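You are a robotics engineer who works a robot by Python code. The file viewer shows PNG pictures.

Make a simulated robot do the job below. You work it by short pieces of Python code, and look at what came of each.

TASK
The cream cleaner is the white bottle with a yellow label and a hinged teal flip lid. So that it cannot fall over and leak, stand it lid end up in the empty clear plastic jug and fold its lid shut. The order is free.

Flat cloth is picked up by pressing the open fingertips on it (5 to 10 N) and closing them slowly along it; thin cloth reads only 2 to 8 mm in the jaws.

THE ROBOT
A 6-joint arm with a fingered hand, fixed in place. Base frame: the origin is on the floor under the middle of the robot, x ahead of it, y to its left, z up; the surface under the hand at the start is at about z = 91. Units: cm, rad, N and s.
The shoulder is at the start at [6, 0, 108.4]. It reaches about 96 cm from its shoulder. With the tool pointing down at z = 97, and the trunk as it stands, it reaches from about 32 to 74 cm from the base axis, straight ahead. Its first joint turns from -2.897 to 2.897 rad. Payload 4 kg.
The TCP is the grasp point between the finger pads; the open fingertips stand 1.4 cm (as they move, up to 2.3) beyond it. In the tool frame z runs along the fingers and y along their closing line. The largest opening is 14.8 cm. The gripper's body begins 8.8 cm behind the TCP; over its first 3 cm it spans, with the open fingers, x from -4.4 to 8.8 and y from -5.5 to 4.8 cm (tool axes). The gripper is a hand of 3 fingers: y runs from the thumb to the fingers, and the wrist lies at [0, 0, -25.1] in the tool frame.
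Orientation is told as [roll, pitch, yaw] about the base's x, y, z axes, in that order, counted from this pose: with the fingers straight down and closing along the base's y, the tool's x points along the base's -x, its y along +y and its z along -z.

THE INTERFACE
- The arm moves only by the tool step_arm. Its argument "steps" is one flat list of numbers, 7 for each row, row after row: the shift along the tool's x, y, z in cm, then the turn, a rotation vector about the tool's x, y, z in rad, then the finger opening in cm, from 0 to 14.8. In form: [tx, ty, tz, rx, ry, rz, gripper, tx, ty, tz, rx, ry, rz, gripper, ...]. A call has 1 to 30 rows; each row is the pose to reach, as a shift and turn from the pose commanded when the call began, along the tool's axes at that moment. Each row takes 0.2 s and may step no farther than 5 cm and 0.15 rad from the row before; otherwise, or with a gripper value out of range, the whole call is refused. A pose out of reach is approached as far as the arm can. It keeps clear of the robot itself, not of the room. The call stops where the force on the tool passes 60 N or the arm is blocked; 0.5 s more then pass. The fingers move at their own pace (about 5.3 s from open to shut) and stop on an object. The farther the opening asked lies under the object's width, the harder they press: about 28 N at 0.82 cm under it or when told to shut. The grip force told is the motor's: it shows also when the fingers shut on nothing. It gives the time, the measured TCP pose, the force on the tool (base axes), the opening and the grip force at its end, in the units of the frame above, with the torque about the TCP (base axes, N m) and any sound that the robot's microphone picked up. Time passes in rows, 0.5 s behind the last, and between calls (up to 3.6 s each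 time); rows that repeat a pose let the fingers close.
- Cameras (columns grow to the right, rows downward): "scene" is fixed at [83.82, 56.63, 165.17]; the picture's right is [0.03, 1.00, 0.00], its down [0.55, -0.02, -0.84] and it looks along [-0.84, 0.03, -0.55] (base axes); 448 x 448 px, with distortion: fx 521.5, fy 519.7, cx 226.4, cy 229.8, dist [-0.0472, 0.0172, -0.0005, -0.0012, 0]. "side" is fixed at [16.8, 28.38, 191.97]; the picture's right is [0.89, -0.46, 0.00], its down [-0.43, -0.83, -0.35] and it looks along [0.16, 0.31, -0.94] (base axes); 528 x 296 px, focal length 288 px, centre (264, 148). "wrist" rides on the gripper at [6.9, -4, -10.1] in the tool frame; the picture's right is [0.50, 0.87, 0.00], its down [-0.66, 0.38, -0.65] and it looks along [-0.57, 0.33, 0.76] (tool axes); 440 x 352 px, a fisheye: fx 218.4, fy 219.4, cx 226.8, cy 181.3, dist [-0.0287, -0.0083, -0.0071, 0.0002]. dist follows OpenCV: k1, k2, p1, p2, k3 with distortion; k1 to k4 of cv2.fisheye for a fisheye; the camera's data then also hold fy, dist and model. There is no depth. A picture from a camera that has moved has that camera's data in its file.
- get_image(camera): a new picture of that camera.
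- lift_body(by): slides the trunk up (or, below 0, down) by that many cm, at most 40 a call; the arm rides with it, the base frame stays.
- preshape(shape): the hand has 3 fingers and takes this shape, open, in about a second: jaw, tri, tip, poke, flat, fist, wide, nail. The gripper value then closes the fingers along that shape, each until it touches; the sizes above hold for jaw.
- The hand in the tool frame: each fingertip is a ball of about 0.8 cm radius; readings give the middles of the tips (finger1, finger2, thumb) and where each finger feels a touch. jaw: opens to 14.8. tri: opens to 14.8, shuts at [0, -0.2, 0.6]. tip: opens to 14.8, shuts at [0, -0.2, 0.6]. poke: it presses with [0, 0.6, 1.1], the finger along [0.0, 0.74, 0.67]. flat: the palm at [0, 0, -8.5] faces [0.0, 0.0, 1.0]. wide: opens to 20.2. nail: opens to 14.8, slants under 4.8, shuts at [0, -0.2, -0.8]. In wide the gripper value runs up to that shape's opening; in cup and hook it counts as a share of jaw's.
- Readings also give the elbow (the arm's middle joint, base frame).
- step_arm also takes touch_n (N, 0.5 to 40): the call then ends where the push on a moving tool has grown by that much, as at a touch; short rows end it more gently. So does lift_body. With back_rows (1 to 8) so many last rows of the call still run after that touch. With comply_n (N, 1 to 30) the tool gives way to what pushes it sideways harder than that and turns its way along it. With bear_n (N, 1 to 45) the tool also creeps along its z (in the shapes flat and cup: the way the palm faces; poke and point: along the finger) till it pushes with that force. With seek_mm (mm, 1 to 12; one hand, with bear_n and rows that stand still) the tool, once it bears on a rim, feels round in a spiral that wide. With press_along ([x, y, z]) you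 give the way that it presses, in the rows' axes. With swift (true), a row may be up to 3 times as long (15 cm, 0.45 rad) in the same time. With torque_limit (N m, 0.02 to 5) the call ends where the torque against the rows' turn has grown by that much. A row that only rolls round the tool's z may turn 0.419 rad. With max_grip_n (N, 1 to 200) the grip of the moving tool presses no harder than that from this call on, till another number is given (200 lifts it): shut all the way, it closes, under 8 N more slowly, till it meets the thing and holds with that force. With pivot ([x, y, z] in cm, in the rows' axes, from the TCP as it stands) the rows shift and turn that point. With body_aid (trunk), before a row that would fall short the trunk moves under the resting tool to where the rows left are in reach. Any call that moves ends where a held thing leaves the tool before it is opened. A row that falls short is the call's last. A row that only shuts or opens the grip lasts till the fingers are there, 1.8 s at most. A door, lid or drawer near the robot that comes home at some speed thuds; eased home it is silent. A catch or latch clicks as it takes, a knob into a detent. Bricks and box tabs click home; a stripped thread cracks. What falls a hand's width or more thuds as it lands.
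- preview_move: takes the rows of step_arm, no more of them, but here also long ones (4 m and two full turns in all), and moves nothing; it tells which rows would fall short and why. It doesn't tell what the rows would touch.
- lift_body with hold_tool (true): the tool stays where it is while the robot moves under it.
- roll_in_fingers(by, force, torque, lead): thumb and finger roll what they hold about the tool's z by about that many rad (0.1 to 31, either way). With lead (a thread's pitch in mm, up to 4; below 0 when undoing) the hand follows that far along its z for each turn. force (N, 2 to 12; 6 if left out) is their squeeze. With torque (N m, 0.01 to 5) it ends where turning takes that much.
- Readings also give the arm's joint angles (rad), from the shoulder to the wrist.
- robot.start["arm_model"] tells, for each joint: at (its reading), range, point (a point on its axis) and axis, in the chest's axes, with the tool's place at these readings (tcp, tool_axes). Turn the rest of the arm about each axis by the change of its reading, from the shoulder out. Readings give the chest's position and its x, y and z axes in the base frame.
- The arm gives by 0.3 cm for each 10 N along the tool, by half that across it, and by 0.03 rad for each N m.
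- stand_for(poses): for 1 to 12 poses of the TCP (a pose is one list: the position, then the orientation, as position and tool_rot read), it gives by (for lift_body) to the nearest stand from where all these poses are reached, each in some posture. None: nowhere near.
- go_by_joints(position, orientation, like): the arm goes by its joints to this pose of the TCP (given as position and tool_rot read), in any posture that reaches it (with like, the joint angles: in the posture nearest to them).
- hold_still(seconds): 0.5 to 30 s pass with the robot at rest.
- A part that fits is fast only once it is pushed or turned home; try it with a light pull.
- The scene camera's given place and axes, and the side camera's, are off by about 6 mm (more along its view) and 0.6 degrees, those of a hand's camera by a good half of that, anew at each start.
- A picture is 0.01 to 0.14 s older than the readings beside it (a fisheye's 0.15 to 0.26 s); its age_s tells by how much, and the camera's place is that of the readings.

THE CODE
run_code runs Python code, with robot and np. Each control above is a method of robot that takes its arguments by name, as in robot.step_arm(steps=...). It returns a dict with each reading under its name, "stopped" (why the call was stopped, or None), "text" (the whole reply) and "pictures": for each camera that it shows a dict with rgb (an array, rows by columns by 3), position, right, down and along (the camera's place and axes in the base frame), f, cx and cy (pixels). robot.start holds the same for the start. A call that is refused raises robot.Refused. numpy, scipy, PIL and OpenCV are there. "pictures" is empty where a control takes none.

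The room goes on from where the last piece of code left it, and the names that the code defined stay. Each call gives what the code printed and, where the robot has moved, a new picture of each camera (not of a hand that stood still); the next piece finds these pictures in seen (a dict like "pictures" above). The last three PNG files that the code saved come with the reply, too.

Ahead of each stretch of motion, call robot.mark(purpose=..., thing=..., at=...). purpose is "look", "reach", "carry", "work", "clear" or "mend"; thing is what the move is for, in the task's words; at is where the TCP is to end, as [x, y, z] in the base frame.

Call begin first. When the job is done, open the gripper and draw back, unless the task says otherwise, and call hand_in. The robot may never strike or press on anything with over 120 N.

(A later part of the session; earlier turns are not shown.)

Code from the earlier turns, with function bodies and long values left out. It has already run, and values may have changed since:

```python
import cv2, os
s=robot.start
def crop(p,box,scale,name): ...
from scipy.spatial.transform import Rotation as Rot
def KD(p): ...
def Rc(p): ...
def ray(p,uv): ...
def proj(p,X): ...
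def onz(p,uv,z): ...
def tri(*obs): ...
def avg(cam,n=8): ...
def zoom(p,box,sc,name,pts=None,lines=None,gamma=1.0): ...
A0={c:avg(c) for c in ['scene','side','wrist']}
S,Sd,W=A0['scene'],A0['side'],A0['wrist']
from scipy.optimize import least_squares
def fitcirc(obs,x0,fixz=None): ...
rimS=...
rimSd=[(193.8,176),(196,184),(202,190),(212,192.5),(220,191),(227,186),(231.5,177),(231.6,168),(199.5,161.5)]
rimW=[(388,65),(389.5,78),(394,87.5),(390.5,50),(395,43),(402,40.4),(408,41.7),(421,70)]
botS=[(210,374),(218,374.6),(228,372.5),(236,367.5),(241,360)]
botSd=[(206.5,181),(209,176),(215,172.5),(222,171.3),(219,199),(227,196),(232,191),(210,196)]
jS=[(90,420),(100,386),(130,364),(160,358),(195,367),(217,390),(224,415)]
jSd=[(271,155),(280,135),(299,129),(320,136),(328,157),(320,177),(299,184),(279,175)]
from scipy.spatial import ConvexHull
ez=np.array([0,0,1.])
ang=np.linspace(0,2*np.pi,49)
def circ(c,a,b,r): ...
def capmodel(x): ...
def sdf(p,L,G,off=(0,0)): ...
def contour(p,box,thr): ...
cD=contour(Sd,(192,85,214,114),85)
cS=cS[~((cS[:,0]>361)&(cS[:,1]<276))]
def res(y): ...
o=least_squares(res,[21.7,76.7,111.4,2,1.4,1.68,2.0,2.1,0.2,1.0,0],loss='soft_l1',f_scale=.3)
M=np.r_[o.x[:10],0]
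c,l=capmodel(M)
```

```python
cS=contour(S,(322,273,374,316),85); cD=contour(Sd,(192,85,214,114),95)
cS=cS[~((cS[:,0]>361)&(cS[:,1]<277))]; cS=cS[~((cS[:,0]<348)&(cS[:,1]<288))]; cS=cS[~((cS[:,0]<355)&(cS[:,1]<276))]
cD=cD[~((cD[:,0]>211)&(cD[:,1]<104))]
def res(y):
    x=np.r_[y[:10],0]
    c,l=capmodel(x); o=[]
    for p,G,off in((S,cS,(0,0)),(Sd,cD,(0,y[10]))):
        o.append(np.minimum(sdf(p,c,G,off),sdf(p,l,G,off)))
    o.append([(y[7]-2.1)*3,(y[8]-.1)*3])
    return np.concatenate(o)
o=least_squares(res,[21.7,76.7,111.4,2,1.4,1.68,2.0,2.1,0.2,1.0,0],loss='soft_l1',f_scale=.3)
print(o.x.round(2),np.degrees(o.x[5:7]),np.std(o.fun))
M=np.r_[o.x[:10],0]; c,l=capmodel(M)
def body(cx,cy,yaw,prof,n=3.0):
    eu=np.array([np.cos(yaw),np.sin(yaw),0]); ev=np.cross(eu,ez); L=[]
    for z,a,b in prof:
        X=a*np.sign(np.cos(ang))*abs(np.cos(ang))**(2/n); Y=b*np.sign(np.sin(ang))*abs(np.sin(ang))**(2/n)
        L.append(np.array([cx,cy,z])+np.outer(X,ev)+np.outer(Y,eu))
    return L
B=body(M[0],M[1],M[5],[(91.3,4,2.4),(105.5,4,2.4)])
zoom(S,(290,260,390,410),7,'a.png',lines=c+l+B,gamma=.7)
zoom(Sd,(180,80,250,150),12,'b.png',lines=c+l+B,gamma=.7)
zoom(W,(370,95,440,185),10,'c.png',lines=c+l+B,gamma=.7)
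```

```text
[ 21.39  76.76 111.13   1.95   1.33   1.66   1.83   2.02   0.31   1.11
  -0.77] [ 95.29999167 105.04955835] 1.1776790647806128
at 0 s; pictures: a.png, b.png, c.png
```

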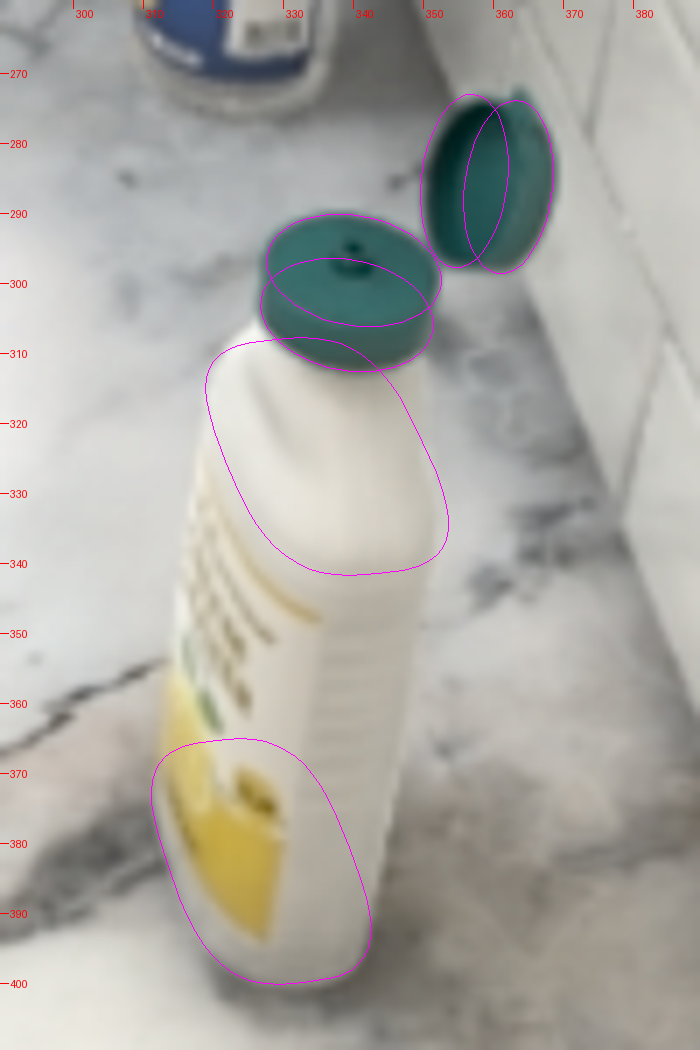

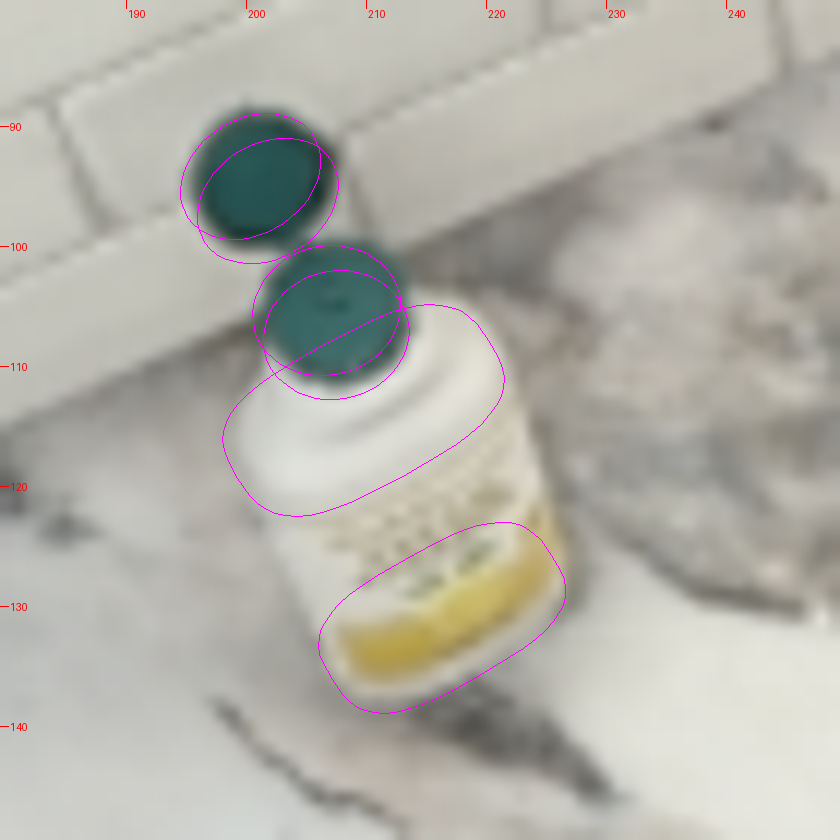

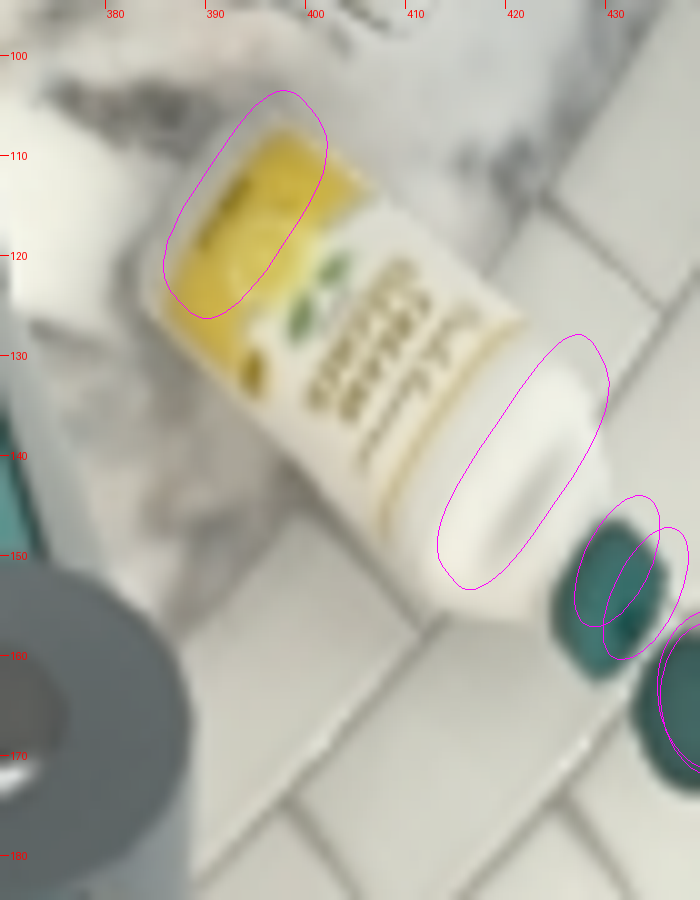

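```python
R0=np.diag([-1.,1,-1])
def Rof(rpy): return Rot.from_euler('xyz',rpy).as_matrix()@R0
def rpyof(R): return Rot.from_matrix(R@R0.T).as_euler('xyz')
am=s['arm_model']
def fk(q,chest=np.array(s['chest position'])):
    T=np.eye(4); pts=[]
    for i in range(7):
        a=np.array(am['axis'][i]); p=np.array(am['point'][i]); pts.append((T@np.r_[p,1])[:3])
        if i==2: continue
        Rr=Rot.from_rotvec(a*(q[i]-am['at'][i])).as_matrix(); E=np.eye(4);E[:3,:3]=Rr;E[:3,3]=p-Rr@p; T=T@E
    return (T@np.r_[am['tcp'],1])[:3]+chest, T[:3,:3]@np.array(am['tool_axes']).T, np.array(pts)+chest
idx=[0,1,3,4,5,6]
def ik(p,R,q0,dz=0):
    ch=np.array(s['chest position'])+[0,0,dz]; rg=np.array(am['range'])[idx]
    def full(y): q=np.zeros(7);q[idx]=y;return q
    def r(y):
        a,b,_=fk(full(y),ch); return np.r_[a-p,30*Rot.from_matrix(b@R.T).as_rotvec()]
    o=least_squares(r,np.clip(np.array(q0)[idx],rg[:,0]+1e-3,rg[:,1]-1e-3),bounds=(rg[:,0],rg[:,1]))
    return full(o.x),np.linalg.norm(o.fun),fk(full(o.x),ch)[2]
f2=np.array([-np.sqrt(3)/2,.5,0])
def Rtool(yaw,t):
    eu=np.array([np.cos(yaw),np.sin(yaw),0]); z=np.sin(t)*eu-np.cos(t)*ez; far=np.cos(t)*eu+np.sin(t)*ez
    return np.c_[far,np.cross(z,far),z]@np.c_[f2,np.cross(ez,f2),ez].T
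yaw=np.radians(96)
for dz in (0,5):
  for t in (28,32,36,40):
    R=Rtool(yaw,np.radians(t))
    for p in ([21.6,76.5,111.7],[21.5,78.5,114.5],[21.6,75,120],[20,70,128],[13.9,57,128],[13.9,57,112]):
        q,e,pts=ik(np.array(p),R,am['at'],dz); print(dz,t,p,q.round(2),round(e,2),pts[5].round(0), robot.stand_for(poses=[list(p)+list(rpyof(R))])['text'][:60] if dz==0 else '')
```

```text
0 28 [21.6, 76.5, 111.7] [-1.32  1.11  0.    0.22 -0.31  1.6  -1.88] 0.54 [ 23.  64. 134.] by: None
0 28 [21.5, 78.5, 114.5] [-1.33  1.09  0.    0.22 -0.3   1.57 -1.85] 2.7 [ 22.  64. 135.] by: None
0 28 [21.6, 75, 120] [-1.31  1.    0.    0.22 -0.35  1.7  -1.91] 2.11 [ 22.  61. 141.] by: None
0 28 [20, 70, 128] [-1.32  0.87  0.    0.22 -0.44  1.89 -1.97] 1.82 [ 21.  56. 149.] by: None
0 28 [13.9, 57, 128] [-1.37  0.3   0.    1.22 -0.23  1.36 -1.76] 0.0 [ 15.  45. 150.] by: 0.0
0 28 [13.9, 57, 112] [-1.37  0.34  0.    1.69  0.03  0.77 -1.7 ] 0.0 [ 15.  45. 134.] by: 0.0
0 32 [21.6, 76.5, 111.7] [-1.31  0.97  0.    0.54 -0.15  1.3  -1.82] 0.0 [ 23.  63. 133.] by: None
0 32 [21.5, 78.5, 114.5] [-1.32  1.09  0.    0.22 -0.25  1.52 -1.85] 1.44 [ 22.  64. 135.] by: None
0 32 [21.6, 75, 120] [-1.3   1.    0.    0.22 -0.3   1.65 -1.9 ] 0.84 [ 23.  61. 141.] by: None
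0 32 [20, 70, 128] [-1.31  0.87  0.    0.22 -0.39  1.84 -1.95] 0.54 [ 21.  56. 149.] by: None
0 32 [13.9, 57, 128] [-1.36  0.26  0.    1.32 -0.15  1.22 -1.75] 0.0 [ 15.  44. 149.] by: 0.0
0 32 [13.9, 57, 112] [-1.36  0.31  0.    1.76  0.14  0.65 -1.75] 0.0 [ 15.  44. 133.] by: 0.0
0 36 [21.6, 76.5, 111.7] [-1.3   0.89  0.    0.76 -0.02  1.08 -1.81] 0.0 [ 23.  62. 132.] by: None
0 36 [21.5, 78.5, 114.5] [-1.31  1.1   0.    0.22 -0.2   1.47 -1.84] 0.19 [ 23.  64. 135.] by: None
0 36 [21.6, 75, 120] [-1.29  0.9   0.    0.47 -0.17  1.42 -1.85] 0.0 [ 23.  60. 140.] by: None
0 36 [20, 70, 128] [-1.3   0.72  0.    0.55 -0.22  1.53 -1.87] 0.0 [ 22.  55. 148.] by: None
0 36 [13.9, 57, 128] [-1.35  0.21  0.    1.41 -0.06  1.09 -1.75] 0.0 [ 15.  42. 148.] by: 0.0
0 36 [13.9, 57, 112] [-1.35  0.29  0.    1.83  0.29  0.54 -1.84] 0.0 [ 15.  42. 132.] by: 0.0
0 40 [21.6, 76.5, 111.7] [-1.29  0.83  0.    0.9   0.11  0.91 -1.84] 0.0 [ 23.  60. 131.] by: 0.0
0 40 [21.5, 78.5, 114.5] [-1.3   0.93  0.    0.61 -0.02  1.12 -1.81] 0.0 [ 23.  62. 134.] by: None
0 40 [21.6, 75, 120] [-1.29  0.79  0.    0.72 -0.02  1.17 -1.83] 0.0 [ 23.  59. 139.] by: None
0 40 [20, 70, 128] [-1.29  0.63  0.    0.77 -0.09  1.3  -1.84] 0.0 [ 22.  54. 147.] by: None
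0 40 [13.9, 57, 128] [-1.34  0.18  0.    1.49  0.03  0.96 -1.76] 0.0 [ 16.  41. 147.] by: 0.0
0 40 [13.9, 57, 112] [-1.34  0.27  0.    1.89  0.5   0.43 -1.99] 0.0 [ 16.  41. 131.] by: 0.0
5 28 [21.6, 76.5, 111.7] [-1.32  1.04  0.    0.54 -0.18  1.31 -1.82] 0.0 [ 23.  65. 134.] 
5 28 [21.5, 78.5, 114.5] [-1.33  1.15  0.    0.22 -0.28  1.53 -1.85] 1.36 [ 22.  65. 136.] 
5 28 [21.6, 75, 120] [-1.31  1.06  0.    0.22 -0.33  1.67 -1.9 ] 0.47 [ 23.  63. 142.] 
5 28 [20, 70, 128] [-1.32  0.84  0.    0.42 -0.35  1.71 -1.91] 0.0 [ 21.  58. 150.] 
5 28 [13.9, 57, 128] [-1.37  0.29  0.    1.4  -0.15  1.16 -1.73] 0.0 [ 15.  45. 150.] 
5 28 [13.9, 57, 112] [-1.37  0.39  0.    1.78  0.13  0.61 -1.72] 0.0 [ 15.  45. 134.] 
5 32 [21.6, 76.5, 111.7] [-1.31  0.95  0.    0.75 -0.05  1.08 -1.8 ] 0.0 [ 23.  63. 133.] 
5 32 [21.5, 78.5, 114.5] [-1.32  1.16  0.    0.22 -0.23  1.48 -1.84] 0.11 [ 23.  65. 136.] 
5 32 [21.6, 75, 120] [-1.3   0.91  0.    0.56 -0.17  1.36 -1.84] 0.0 [ 23.  62. 141.] 
5 32 [20, 70, 128] [-1.31  0.72  0.    0.7  -0.2   1.43 -1.85] 0.0 [ 21.  57. 149.] 
5 32 [13.9, 57, 128] [-1.36  0.25  0.    1.48 -0.06  1.03 -1.73] 0.0 [ 15.  44. 149.] 
5 32 [13.9, 57, 112] [-1.36  0.36  0.    1.85  0.28  0.49 -1.81] 0.0 [ 15.  44. 133.] 
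5 36 [21.6, 76.5, 111.7] [-1.3   0.89  0.    0.9   0.07  0.91 -1.82] 0.0 [ 23.  62. 132.] 
5 36 [21.5, 78.5, 114.5] [-1.31  0.98  0.    0.62 -0.04  1.12 -1.8 ] 0.0 [ 23.  64. 135.] 
5 36 [21.6, 75, 120] [-1.29  0.83  0.    0.77 -0.04  1.14 -1.82] 0.0 [ 23.  60. 140.] 
5 36 [20, 70, 128] [-1.3   0.64  0.    0.87 -0.09  1.24 -1.83] 0.0 [ 22.  55. 148.] 
5 36 [13.9, 57, 128] [-1.35  0.22  0.    1.56  0.03  0.91 -1.74] 0.0 [ 15.  42. 148.] 
5 36 [13.9, 57, 112] [-1.35  0.35  0.    1.91  0.5   0.39 -1.98] 0.0 [ 15.  42. 132.] 
5 40 [21.6, 76.5, 111.7] [-1.29  0.85  0.    1.02  0.21  0.75 -1.87] 0.0 [ 23.  60. 131.] 
5 40 [21.5, 78.5, 114.5] [-1.3   0.91  0.    0.8   0.09  0.92 -1.82] 0.0 [ 23.  62. 134.] 
5 40 [21.6, 75, 120] [-1.29  0.77  0.    0.92  0.08  0.96 -1.84] 0.0 [ 23.  59. 139.] 
5 40 [20, 70, 128] [-1.29  0.59  0.    1.    0.02  1.07 -1.83] 0.0 [ 22.  54. 147.] 
5 40 [13.9, 57, 128] [-1.34  0.19  0.    1.64  0.14  0.79 -1.78] 0.0 [ 16.  41. 147.] 
5 40 [13.9, 57, 112] [-1.34  0.33  0.    1.97  0.84  0.31 -2.29] 0.0 [ 16.  41. 131.]
at 0 s; pictures: scene, wrist, side
```

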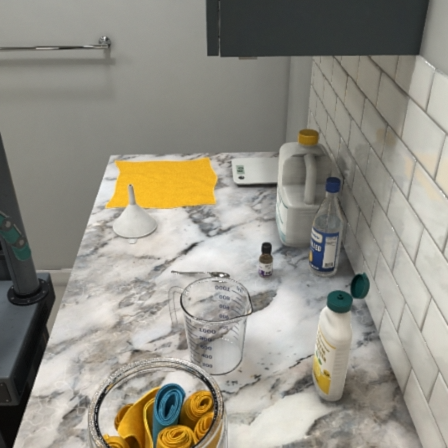

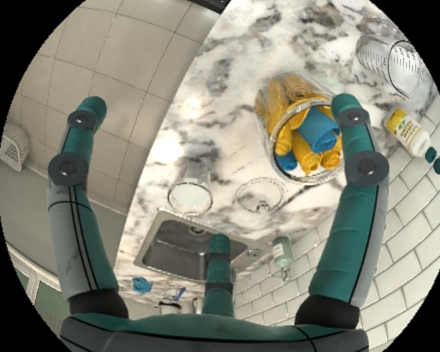

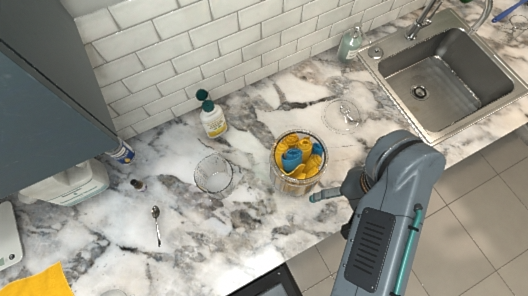

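```python
cur_p=np.array(s['position'],float); cur_R=Rof(s['tool_rot']); cur_g=14.8
def rows(poses):
    out=[]
    for p,R,g in poses:
        out+=list(cur_R.T@(np.array(p)-cur_p))+list(Rot.from_matrix(cur_R.T@R).as_rotvec())+[g]
    return [float(v) for v in out]
for t in (24,28,32,36):
    R=Rtool(yaw,np.radians(t))
    for p in ([21.6,76.5,111.7],[21.5,78.5,114.5]):
        r=robot.preview_move(steps=rows([(p,R,8)])); print(t,p,r['text'])
```

```text
24 [21.6, 76.5, 111.7] would fall short: row 1 (row 1: the arm is stretched; short by 4.9 cm and 0.105 rad; no clear posture reaches the last pose from here; it does with the tool turned by [0.489, 0.175, 0.052] rad about the base axes; with body_aid the robot looks for a place from which the rows are in reach)
fingertips at the last pose, as now bent (base frame): [[14.9, 72.1, 109.5], [20.8, 84.0, 114.5], [29.0, 73.6, 109.5]]
24 [21.5, 78.5, 114.5] would fall short: row 1 (row 1: the arm is stretched; short by 11.1 cm and 0.262 rad; no clear posture reaches the last pose from here; it does with the tool turned by [0.471, -0.192, -0.105] rad about the base axes; with body_aid the robot looks for a place from which the rows are in reach)
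fingertips at the last pose, as now bent (base frame): [[14.8, 74.1, 112.3], [20.7, 86.0, 117.3], [28.9, 75.6, 112.3]]
28 [21.6, 76.5, 111.7] would fall short: row 1 (row 1: the arm is stretched; short by 1.1 cm and 0.017 rad; the last pose is in reach with the trunk moved by 5.0 cm; with body_aid the robot looks for a place from which the rows are in reach)
fingertips at the last pose, as now bent (base frame): [[14.9, 72.3, 109.2], [20.8, 83.8, 115.0], [29.0, 73.8, 109.2]]
28 [21.5, 78.5, 114.5] would fall short: row 1 (row 1: the arm is stretched; short by 7.4 cm and 0.157 rad; no clear posture reaches the last pose from here; it does with the tool turned by [0.489, 0.175, 0.07] rad about the base axes; with body_aid the robot looks for a place from which the rows are in reach)
fingertips at the last pose, as now bent (base frame): [[14.8, 74.3, 112.0], [20.7, 85.8, 117.8], [28.9, 75.8, 112.0]]
32 [21.6, 76.5, 111.7] every row is in reach
fingertips at the last pose, as now bent (base frame): [[14.8, 72.5, 109.0], [20.8, 83.6, 115.5], [29.0, 73.9, 109.0]]
32 [21.5, 78.5, 114.5] would fall short: row 1 (row 1: the arm is stretched; short by 3.8 cm and 0.087 rad; the last pose is in reach with the trunk moved by 5.0 cm; with body_aid the robot looks for a place from which the rows are in reach)
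fingertips at the last pose, as now bent (base frame): [[14.7, 74.5, 111.8], [20.7, 85.6, 118.3], [28.9, 75.9, 111.8]]
36 [21.6, 76.5, 111.7] every row is in reach
fingertips at the last pose, as now bent (base frame): [[14.8, 72.7, 108.8], [20.8, 83.3, 116.0], [29.0, 74.1, 108.8]]
36 [21.5, 78.5, 114.5] every row is in reach
fingertips at the last pose, as now bent (base frame): [[14.7, 74.7, 111.6], [20.8, 85.3, 118.8], [28.9, 76.1, 111.6]]
at 0 s; pictures: scene, wrist, side
```

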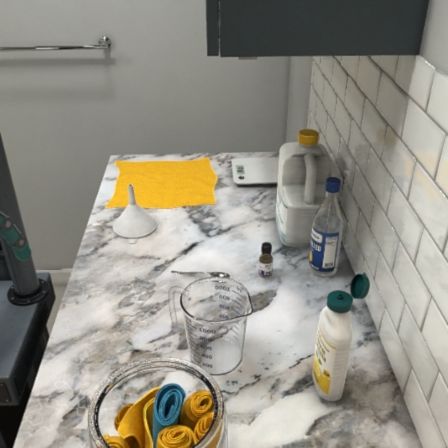

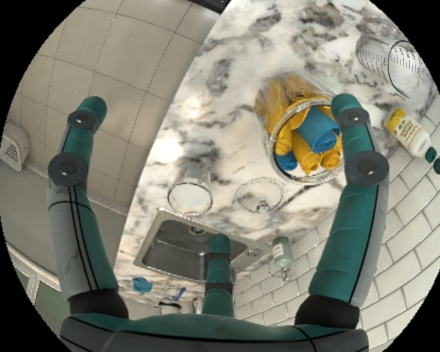

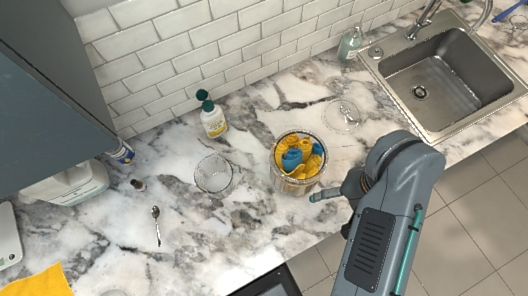

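```python
from scipy.spatial.transform import Slerp
from scipy.interpolate import PchipInterpolator
last=s
def show(r):
    print(r['text'])
    R=Rof(r['tool_rot']); print('tips base',(np.array(r['position'])+np.array(r['fingertips'])@R.T).round(2).tolist())
def path(wps,n,ease=True,ts=None):
    P=[cur_p]+[np.array(w[0],float) for w in wps]; Rs=[cur_R]+[w[1] for w in wps]; G=[cur_g]+[w[2] for w in wps]
    if ts is None:
        d=np.r_[0,np.cumsum([np.linalg.norm(P[i+1]-P[i])+1e-3 for i in range(len(wps))])]; ts=d/d[-1]
    k=np.arange(1,n+1)/n
    if ease: k=.75*(.5-.5*np.cos(np.pi*k))+.25*k
    k=np.clip(k,0,1)
    pp=PchipInterpolator(ts,np.array(P))(k); rr=Slerp(ts,Rot.from_matrix(np.array(Rs)))(k).as_matrix(); gg=np.interp(k,ts,G)
    return list(zip(pp,rr,gg))
def go(poses,**kw):
    global cur_p,cur_R,cur_g,last
    r=robot.step_arm(steps=rows(poses),**kw); last=r; show(r)
    if r['stopped'] is None: cur_p,cur_R,cur_g=np.array(poses[-1][0]),poses[-1][1],poses[-1][2]
    else: cur_p,cur_R,cur_g=np.array(r['position'],float),Rof(r['tool_rot']),poses[-1][2]
    return r
C=np.array([21.65,76.7,111.3]); eu=np.array([np.cos(yaw),np.sin(yaw),0]); ev=np.cross(eu,ez)
R1=Rtool(yaw,np.radians(34)); p1=C-3.5*eu+5.5*ez
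robot.mark(purpose='reach',thing='flip lid of the cream cleaner',at=p1.tolist())
r=robot.lift_body(by=7,hold_tool=True); show(r)
cur_p=np.array(r['position'],float); cur_R=Rof(r['tool_rot'])
ps=path([(p1,R1,7.0)],17)
pv=robot.preview_move(steps=rows(ps)); print(pv['text'])
if 'every row' in pv['text']: go(ps)
```

```text
time_s: 1.9
position: [39.15, 29.74, 129.4]
tool_rot: [0.002, 0.0, -0.001]
force: [-0.4, 0.0, 0.2]
torque: [-0.01, 0.01, 0.01]
gripper_width: 14.78
finger_force: 0.0
shape: jaw
fingertips: [[7.04, 4.2, 0.58], [-7.08, 4.12, 0.62], [0.02, -8.22, 0.56]]
joint angles: [-0.73, 0.243, 0.0, 1.389, -0.574, 1.826, -1.415]
elbow: [15.65, 8.55, 152.59]
trunk travel left (down, up): [-58.5, 0.5]
chest position: [0.06, 0.04, 115.36]
chest axes: [[1.0, 0.0, -0.0001], [0.0, 1.0, -0.0009], [0.0001, 0.0009, 1.0]]
tips base [[32.11, 33.95, 128.83], [46.23, 33.85, 128.79], [39.12, 21.52, 128.82]]
every row is in reach
fingertips at the last pose, as now bent (base frame): [[15.2, 69.3, 114.1], [21.2, 80.2, 120.9], [29.3, 70.8, 114.0]]
time_s: 5.8
position: [21.83, 73.26, 116.61]
tool_rot: [0.324, -0.501, 1.07]
force: [0.0, -0.5, -0.1]
torque: [-0.02, 0.02, 0.01]
gripper_width: 7.09
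finger_force: 0.1
shape: jaw
fingertips: [[3.65, 2.14, 0.49], [-3.75, 2.06, 0.61], [-0.02, -4.32, 0.59]]
joint angles: [-1.285, 0.785, 0.0, 0.998, 0.04, 0.962, -1.836]
elbow: [14.58, 29.1, 140.6]
joints allow a turn about the tool's z of: [4.712, -1.047]
trunk travel left (down, up): [-58.5, 0.5]
chest position: [-0.12, 0.27, 115.59]
chest axes: [[1.0, 0.0, 0.0002], [0.0, 1.0, -0.0017], [-0.0002, 0.0017, 1.0]]
tips base [[18.33, 71.41, 115.05], [21.51, 77.14, 118.48], [25.71, 72.21, 114.92]]
at 6 s; pictures: scene, wrist, side
```

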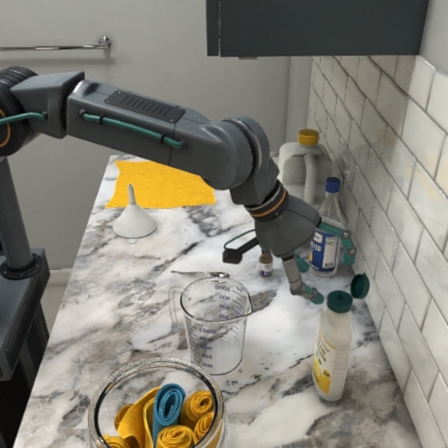

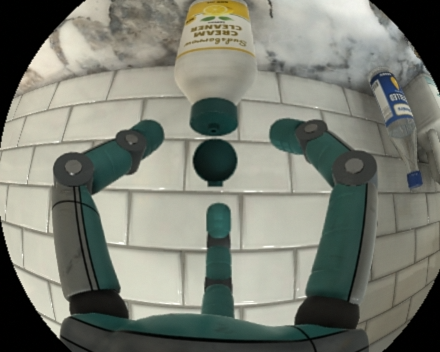

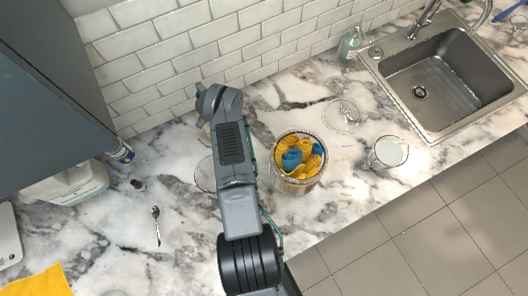

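```python
A1={c:avg(c,6) for c in ['scene','wrist']}; L1=last
def tips(r): return np.array(r['position'])+np.array(r['fingertips'])@Rof(r['tool_rot']).T
def balls(p,T,r=.8):
    L=[]
    for t in T:
        d=t-np.array(p['position']); d/=np.linalg.norm(d); a=np.cross(d,ez); a/=np.linalg.norm(a); L.append(circ(t,a,np.cross(d,a),r))
    return L
M2=M.copy(); M2[:3]=C
c,l=capmodel(M2)
zoom(A1['scene'],(275,205,385,330),9,'a.png',lines=balls(A1['scene'],tips(last)),gamma=.7)
zoom(A1['wrist'],(160,60,270,250),7,'b.png',gamma=.6)
zoom(A1['wrist'],(110,60,330,260),5,'c.png',lines=c+l+balls(A1['wrist'],tips(last)),gamma=.6)
```

```text
at 6 s; pictures: a.png, b.png, c.png
```

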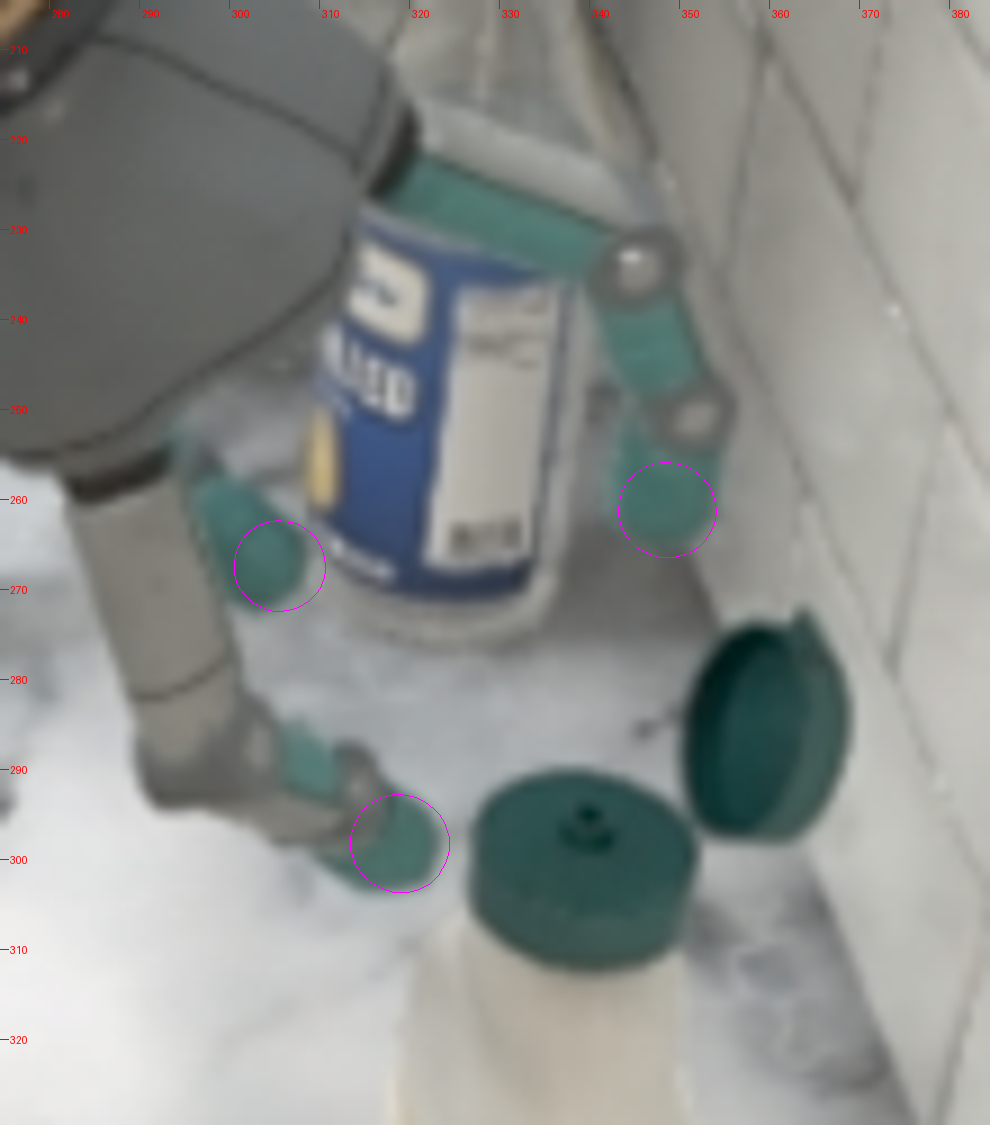

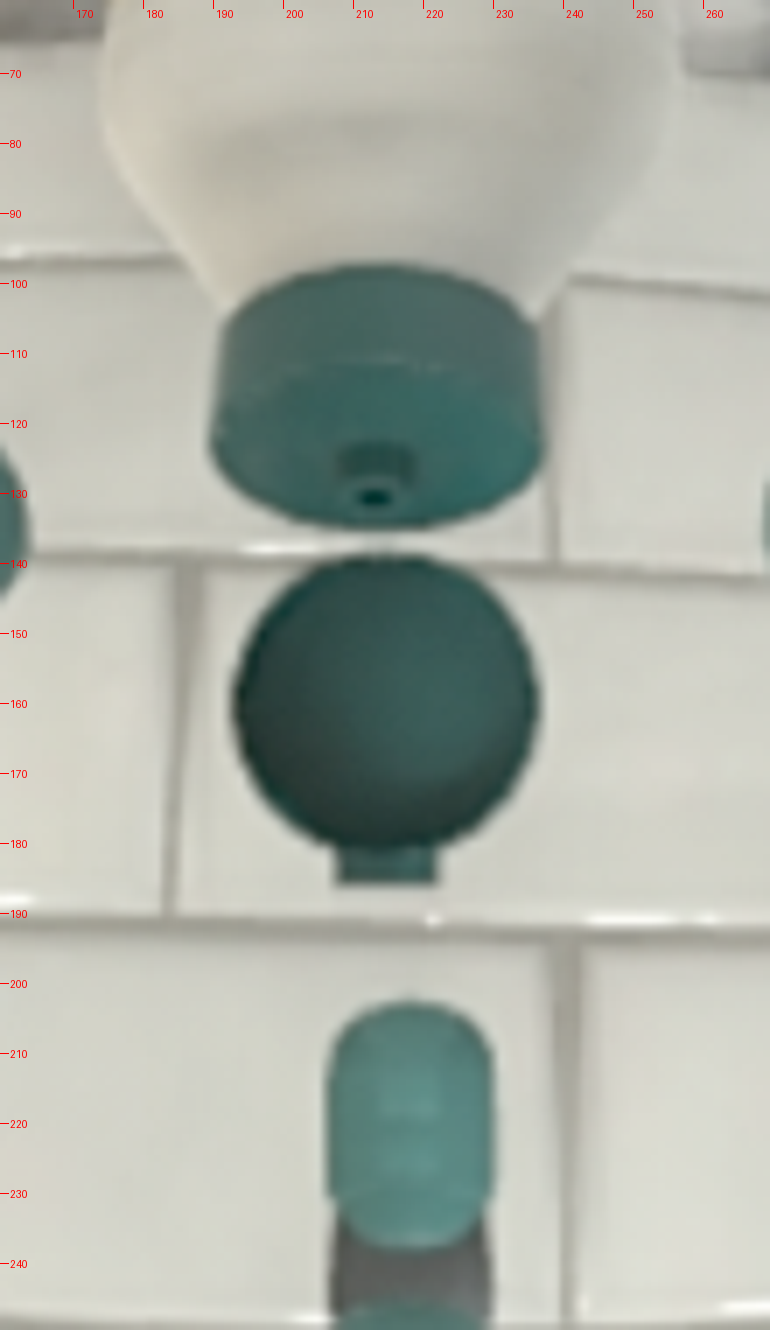

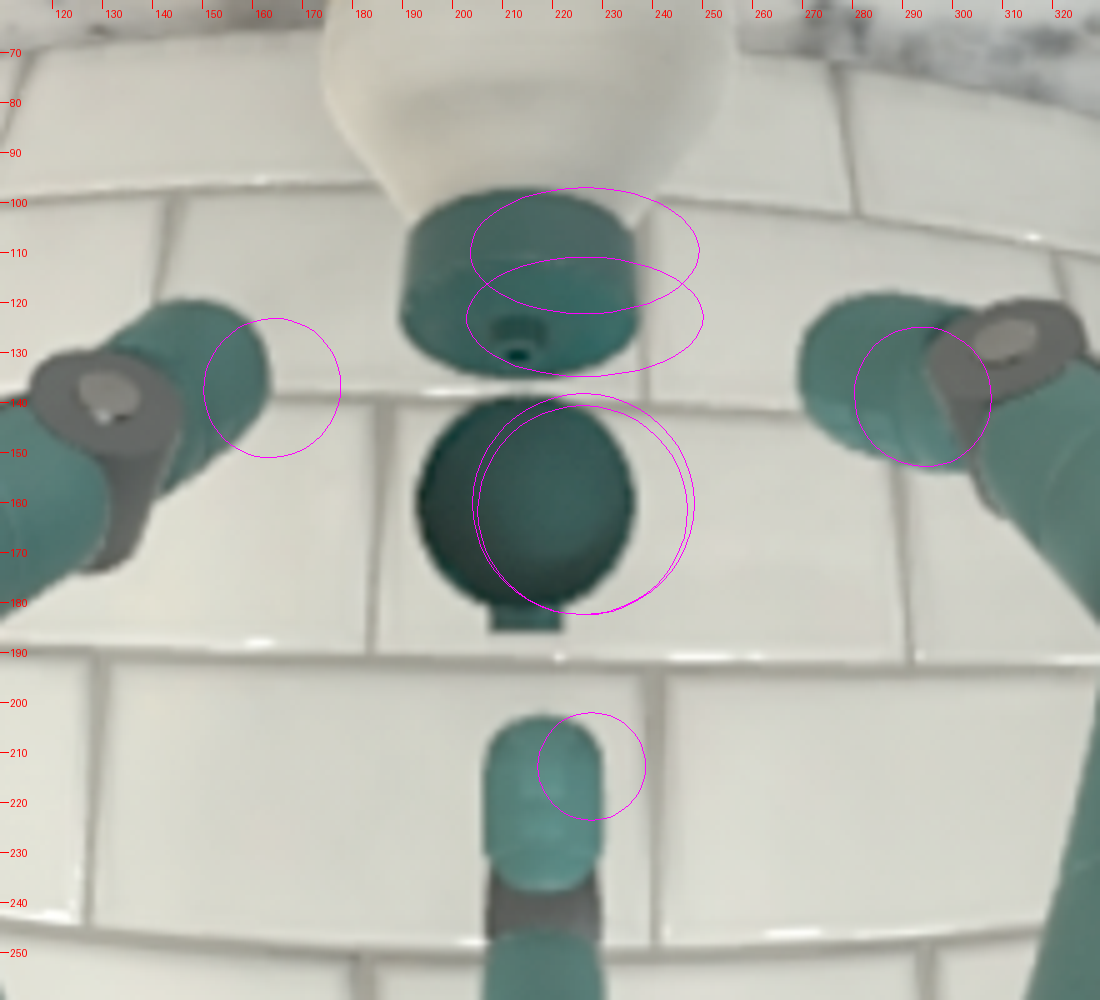

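```python
def adj(p,d):
    q=dict(p); R=Rc(p); q['position']=np.array(p['position'])+R.T@d[:3]
    R2=Rot.from_rotvec(d[3:]).as_matrix()@R; q['right'],q['down'],q['along']=R2; return q
T0=tips(s); T1=tips(L1)
def unpack(y): return y[:6],y[6:12],y[12:18]
def RES(y):
    dw,ds,dd=unpack(y); N=y[18:21]; SP=y[21:24]; J=y[24:28]; TB=y[28:31]; JB=y[31:33]
    w0,w1,sc,sd=adj(W,dw),adj(A1['wrist'],dw),adj(S,ds),adj(Sd,dd)
    o=[dw/np.r_[[.4]*3,[.007]*3],ds/np.r_[.5,.5,.9,[.009]*3],dd/np.r_[.5,.5,.9,[.009]*3]]
    o+=[(proj(w0,T0)-[(344.5,106),(220,243.5),(94,108)]).ravel()/1.5,(proj(w1,T1)-[(284,133.5),(218,214),(148.5,134)]).ravel()/1.3]
    o+=[(proj(sc,T1)-[(303.3,267),(348,260.3),(317.5,298)]).ravel()/.7,(proj(sd,T0[0])-[(312.5,199)]).ravel()/.8]
    for p,uv,sg in((sc,(339.9,295.0),.4),(sd,(207,103.6),.5),(w0,(433,157),1),(w1,(212.9,130.4),1)): o.append((proj(p,N)[0]-uv)/sg)
    for p,uv,sg in((sc,(251,312.5),1),(sd,(215.5,152.3),1),(w0,(410,98),1)): o.append((proj(p,SP)[0]-uv)/sg)
    for p,uv,sg in((sc,(364.3,274.5),.8),(w1,(214.8,186),1)): o.append((proj(p,TB)[0]-uv)/sg)
    o.append([(np.linalg.norm(onz(p,uv,J[2])[:2]-J[:2])-J[3])/.2 for p,L in((sc,rimS),(sd,rimSd),(w0,rimW[:-1])) for uv in L])
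    o.append([(np.linalg.norm(onz(p,uv,JB[0])[:2]-J[:2])-JB[1])/.25 for p,L in((sc,botS),(sd,botSd)) for uv in L])
    return np.concatenate(o)
y0=np.r_[np.zeros(18),21.7,76.7,112,17.7,63.2,105,13.9,57,105.3,6,21.3,80,115.5,91.2,5]
o=least_squares(RES,y0); Y=o.x; print(Y.round(3)); print(o.fun.round(1))
sd_=np.sqrt(np.diag(np.linalg.inv(o.jac.T@o.jac))); print(sd_[18:].round(2))
dw,ds,dd=unpack(Y)
def cal(P): return {k:adj(v,{'wrist':dw,'scene':ds,'side':dd}[k]) for k,v in P.items()}
B1=cal(A1)
cW=contour(A1['wrist'],(186,93,240,179),120); cW=cW[(cW[:,1]<177)&(cW[:,0]<237.5)]
def res(y):
    x=np.r_[Y[18],Y[19],y,0]
    c,l=capmodel(x); o=[]
    for p,G in((B1['scene'],cS),(B1['wrist'],cW)):
        o.append(np.minimum(sdf(p,c,G),sdf(p,l,G)))
    return np.concatenate(o)
o=least_squares(res,[111.3,2,1.4,1.68,1.85,2.1,0.2,1.0],loss='cauchy',f_scale=.4)
M=np.r_[Y[18:20],o.x,0]; print(M.round(2),np.degrees(M[5:7]))
c,l=capmodel(M)
zoom(B1['scene'],(275,225,385,330),9,'a.png',lines=c+l+balls(B1['scene'],T1),gamma=.7)
zoom(B1['wrist'],(110,0,330,260),4,'c.png',lines=c+l+balls(B1['wrist'],T1)+body(M[0],M[1],M[5],[(91.3,4,2.3),(105.5,4,2.3),(108,3.1,2.0)]),gamma=.6)
```

```text
[ 6.15000e-01  1.98000e-01  3.94000e-01 -6.00000e-03 -5.00000e-03
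 -2.00000e-03  1.07000e-01  1.50000e-02  2.00000e-03  0.00000e+00
 -2.00000e-03 -4.00000e-03  2.08000e-01  1.72000e-01  1.91000e-01
 -4.00000e-03 -2.00000e-03  0.00000e+00  2.20210e+01  7.66800e+01
  1.12135e+02  1.80540e+01  6.32370e+01  1.05466e+02  1.43140e+01
  5.71210e+01  1.05672e+02  5.92900e+00  2.16050e+01  8.01320e+01
  1.15757e+02  9.16020e+01  4.97800e+00]
[ 1.5  0.5  1.  -0.9 -0.8 -0.3  0.2  0.   0.   0.  -0.2 -0.4  0.4  0.3
  0.2 -0.5 -0.2  0.  -0.3  0.4 -0.5 -1.  -2.1 -0.1  0.2  1.   0.2 -1.3
  1.7  0.2  1.3 -0.1 -1.2  0.3  0.2 -0.5  0.4  0.2  0.   0.2 -0.2  0.4
  0.9  0.4 -0.1  0.   0.3 -0.2  0.5 -0.  -0.  -0.3 -0.   0.1  0.1  0.1
  0.1 -0.   0.1  0.  -0.1 -0.4 -0.2 -0.5 -0.2 -0.3  0.   0.4 -0.1  0.
 -0.1 -0.3  0.1  0.1 -0.3  0.3  0.3 -0.5  0.4  0.7 -0.3  0.1  0.   0.6
 -0.5 -0.1  0.1  0.  -0.1 -0.4  0.3 -0.6 -0.1  0.5 -0.1  0.4  0.5]
[0.08 0.1  0.1  0.24 0.19 0.29 0.16 0.15 0.24 0.05 0.1  0.16 0.1  0.32
 0.08]
[ 22.02  76.68 111.61   1.95   1.41   1.69   1.87   1.98   0.16   1.03
   0.  ] [ 97.01813783 106.94595329]
at 6 s; pictures: a.png, c.png
```

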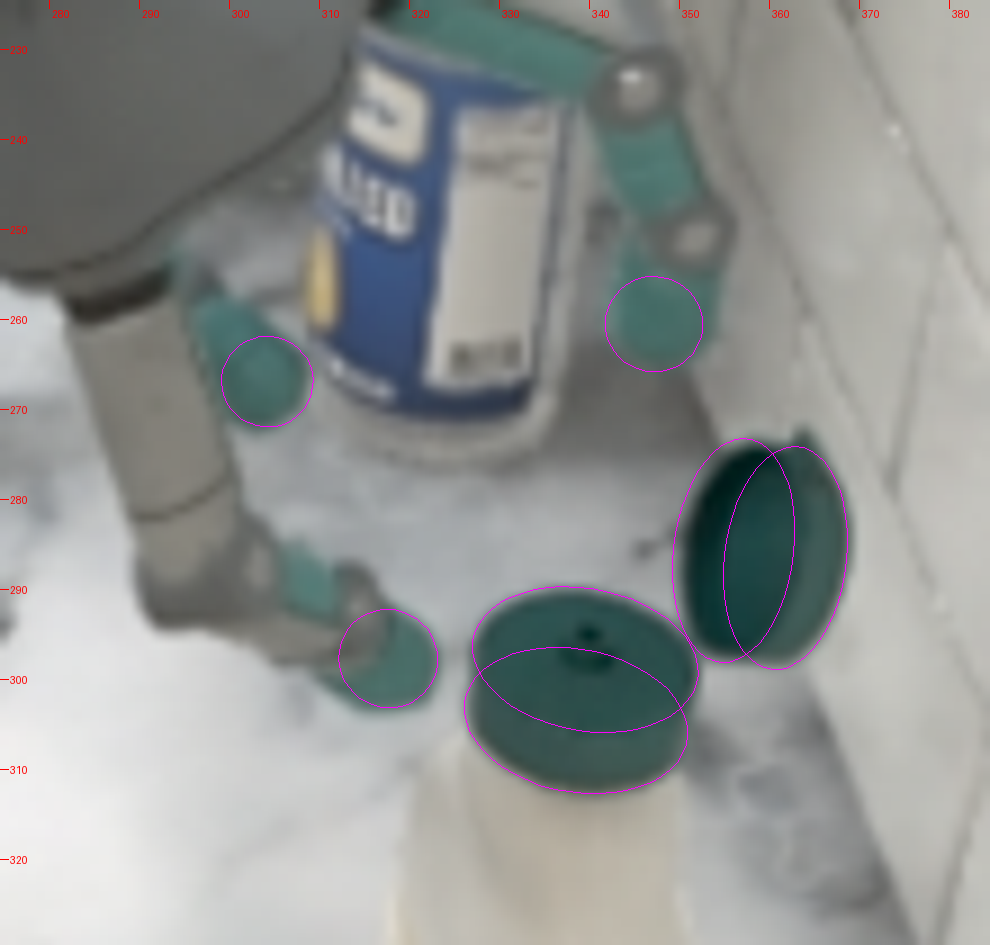

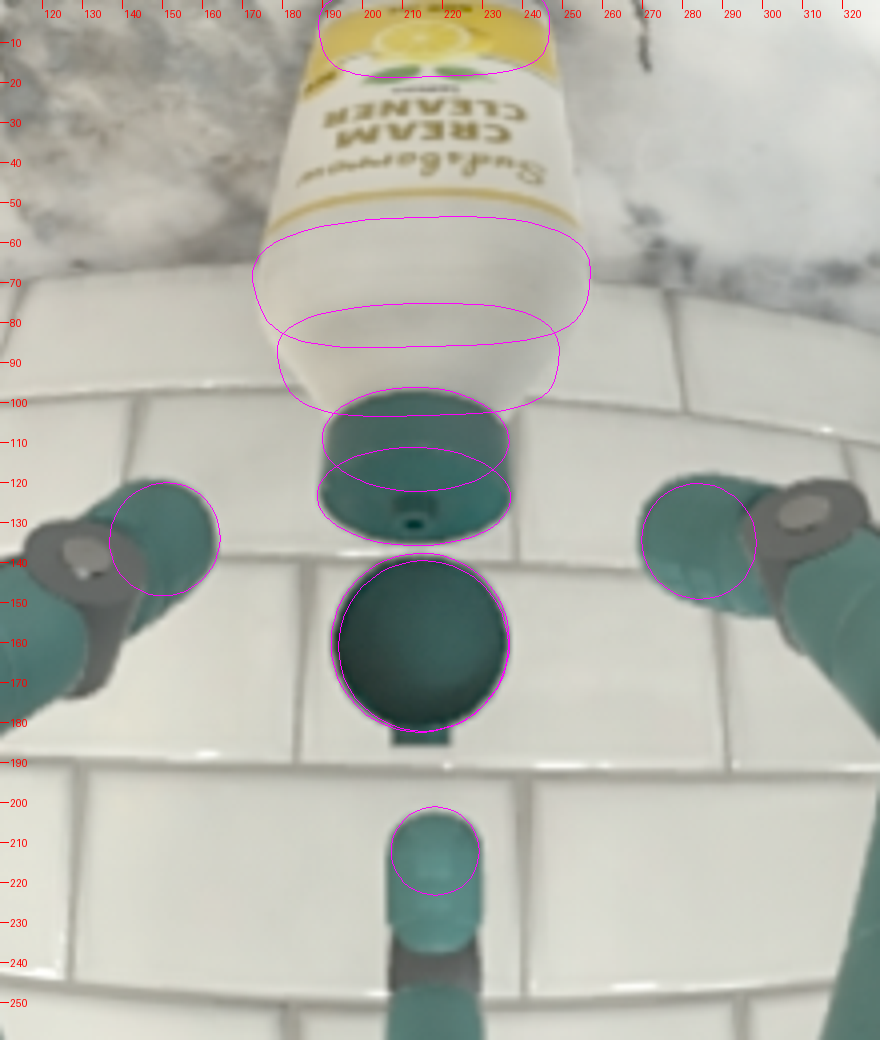

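```python
C=np.array([22.02,76.68,111.6]); yaw=np.radians(97); eu=np.array([np.cos(yaw),np.sin(yaw),0]); ev=np.cross(eu,ez)
def sync():
    global cur_p,cur_R
    cur_p=np.array(last['position'],float); cur_R=Rof(last['tool_rot'])
sync()
ft=np.array([-3.75,2.06,0.61])
def tp(u,w,t,g=7.0):
    R=Rtool(yaw,np.radians(t)); return (C+u*eu+w*ez-R@ft,R,g)
def arc(th,s_=3.1,off=1.7):
    th=np.radians(th); return 2.0-s_*np.cos(th)+off*np.sin(th), .16+s_*np.sin(th)+off*np.cos(th)
uw=[(1.5,6.7),(3.0,6.3),(4.5,5.7),(5.4,4.7),(5.55,3.5),(5.2,2.8),(4.85,2.7),(4.5,2.75),arc(100),arc(94),arc(88)]
ps=[tp(u,w,34) for u,w in uw]
pv=robot.preview_move(steps=rows(ps)); print(pv['text'])
robot.mark(purpose='work',thing='flip lid of the cream cleaner',at=ps[-1][0].tolist())
if 'every row' in pv['text']: go(ps)
def look(th=None):
    P=cal({c:avg(c,3) for c in ['scene','wrist']}); m=M.copy()
    if th is not None: m[6]=np.radians(th)
    c,l=capmodel(m)
    zoom(P['scene'],(285,240,390,345),9,'a.png',lines=c+l,gamma=.7)
    zoom(P['wrist'],(110,40,330,260),4,'c.png',lines=c+l,gamma=.6)
    return P
P=look(88)
```

```text
every row is in reach
fingertips at the last pose, as now bent (base frame): [[18.6, 74.3, 111.6], [21.7, 80.1, 115.2], [26.0, 75.3, 111.6]]
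time_s: 9.4
position: [22.2, 76.25, 113.32]
tool_rot: [0.328, -0.509, 1.077]
force: [0.4, 0.4, 0.2]
torque: [0.01, -0.02, 0.04]
gripper_width: 7.09
finger_force: 0.1
shape: jaw
fingertips: [[3.65, 2.14, 0.49], [-3.75, 2.06, 0.61], [-0.02, -4.32, 0.59]]
joint angles: [-1.292, 0.906, 0.0, 0.867, 0.042, 0.965, -1.84]
elbow: [15.31, 31.83, 136.54]
joints allow a turn about the tool's z of: [4.712, -1.047]
trunk travel left (down, up): [-58.5, 0.5]
chest position: [-0.12, 0.29, 115.59]
chest axes: [[1.0, 0.0, 0.0001], [0.0, 1.0, -0.0018], [-0.0001, 0.0018, 1.0]]
tips base [[18.71, 74.38, 111.74], [21.84, 80.11, 115.22], [26.09, 75.25, 111.63]]
at 9 s; pictures: scene, wrist, side, a.png, c.png
```

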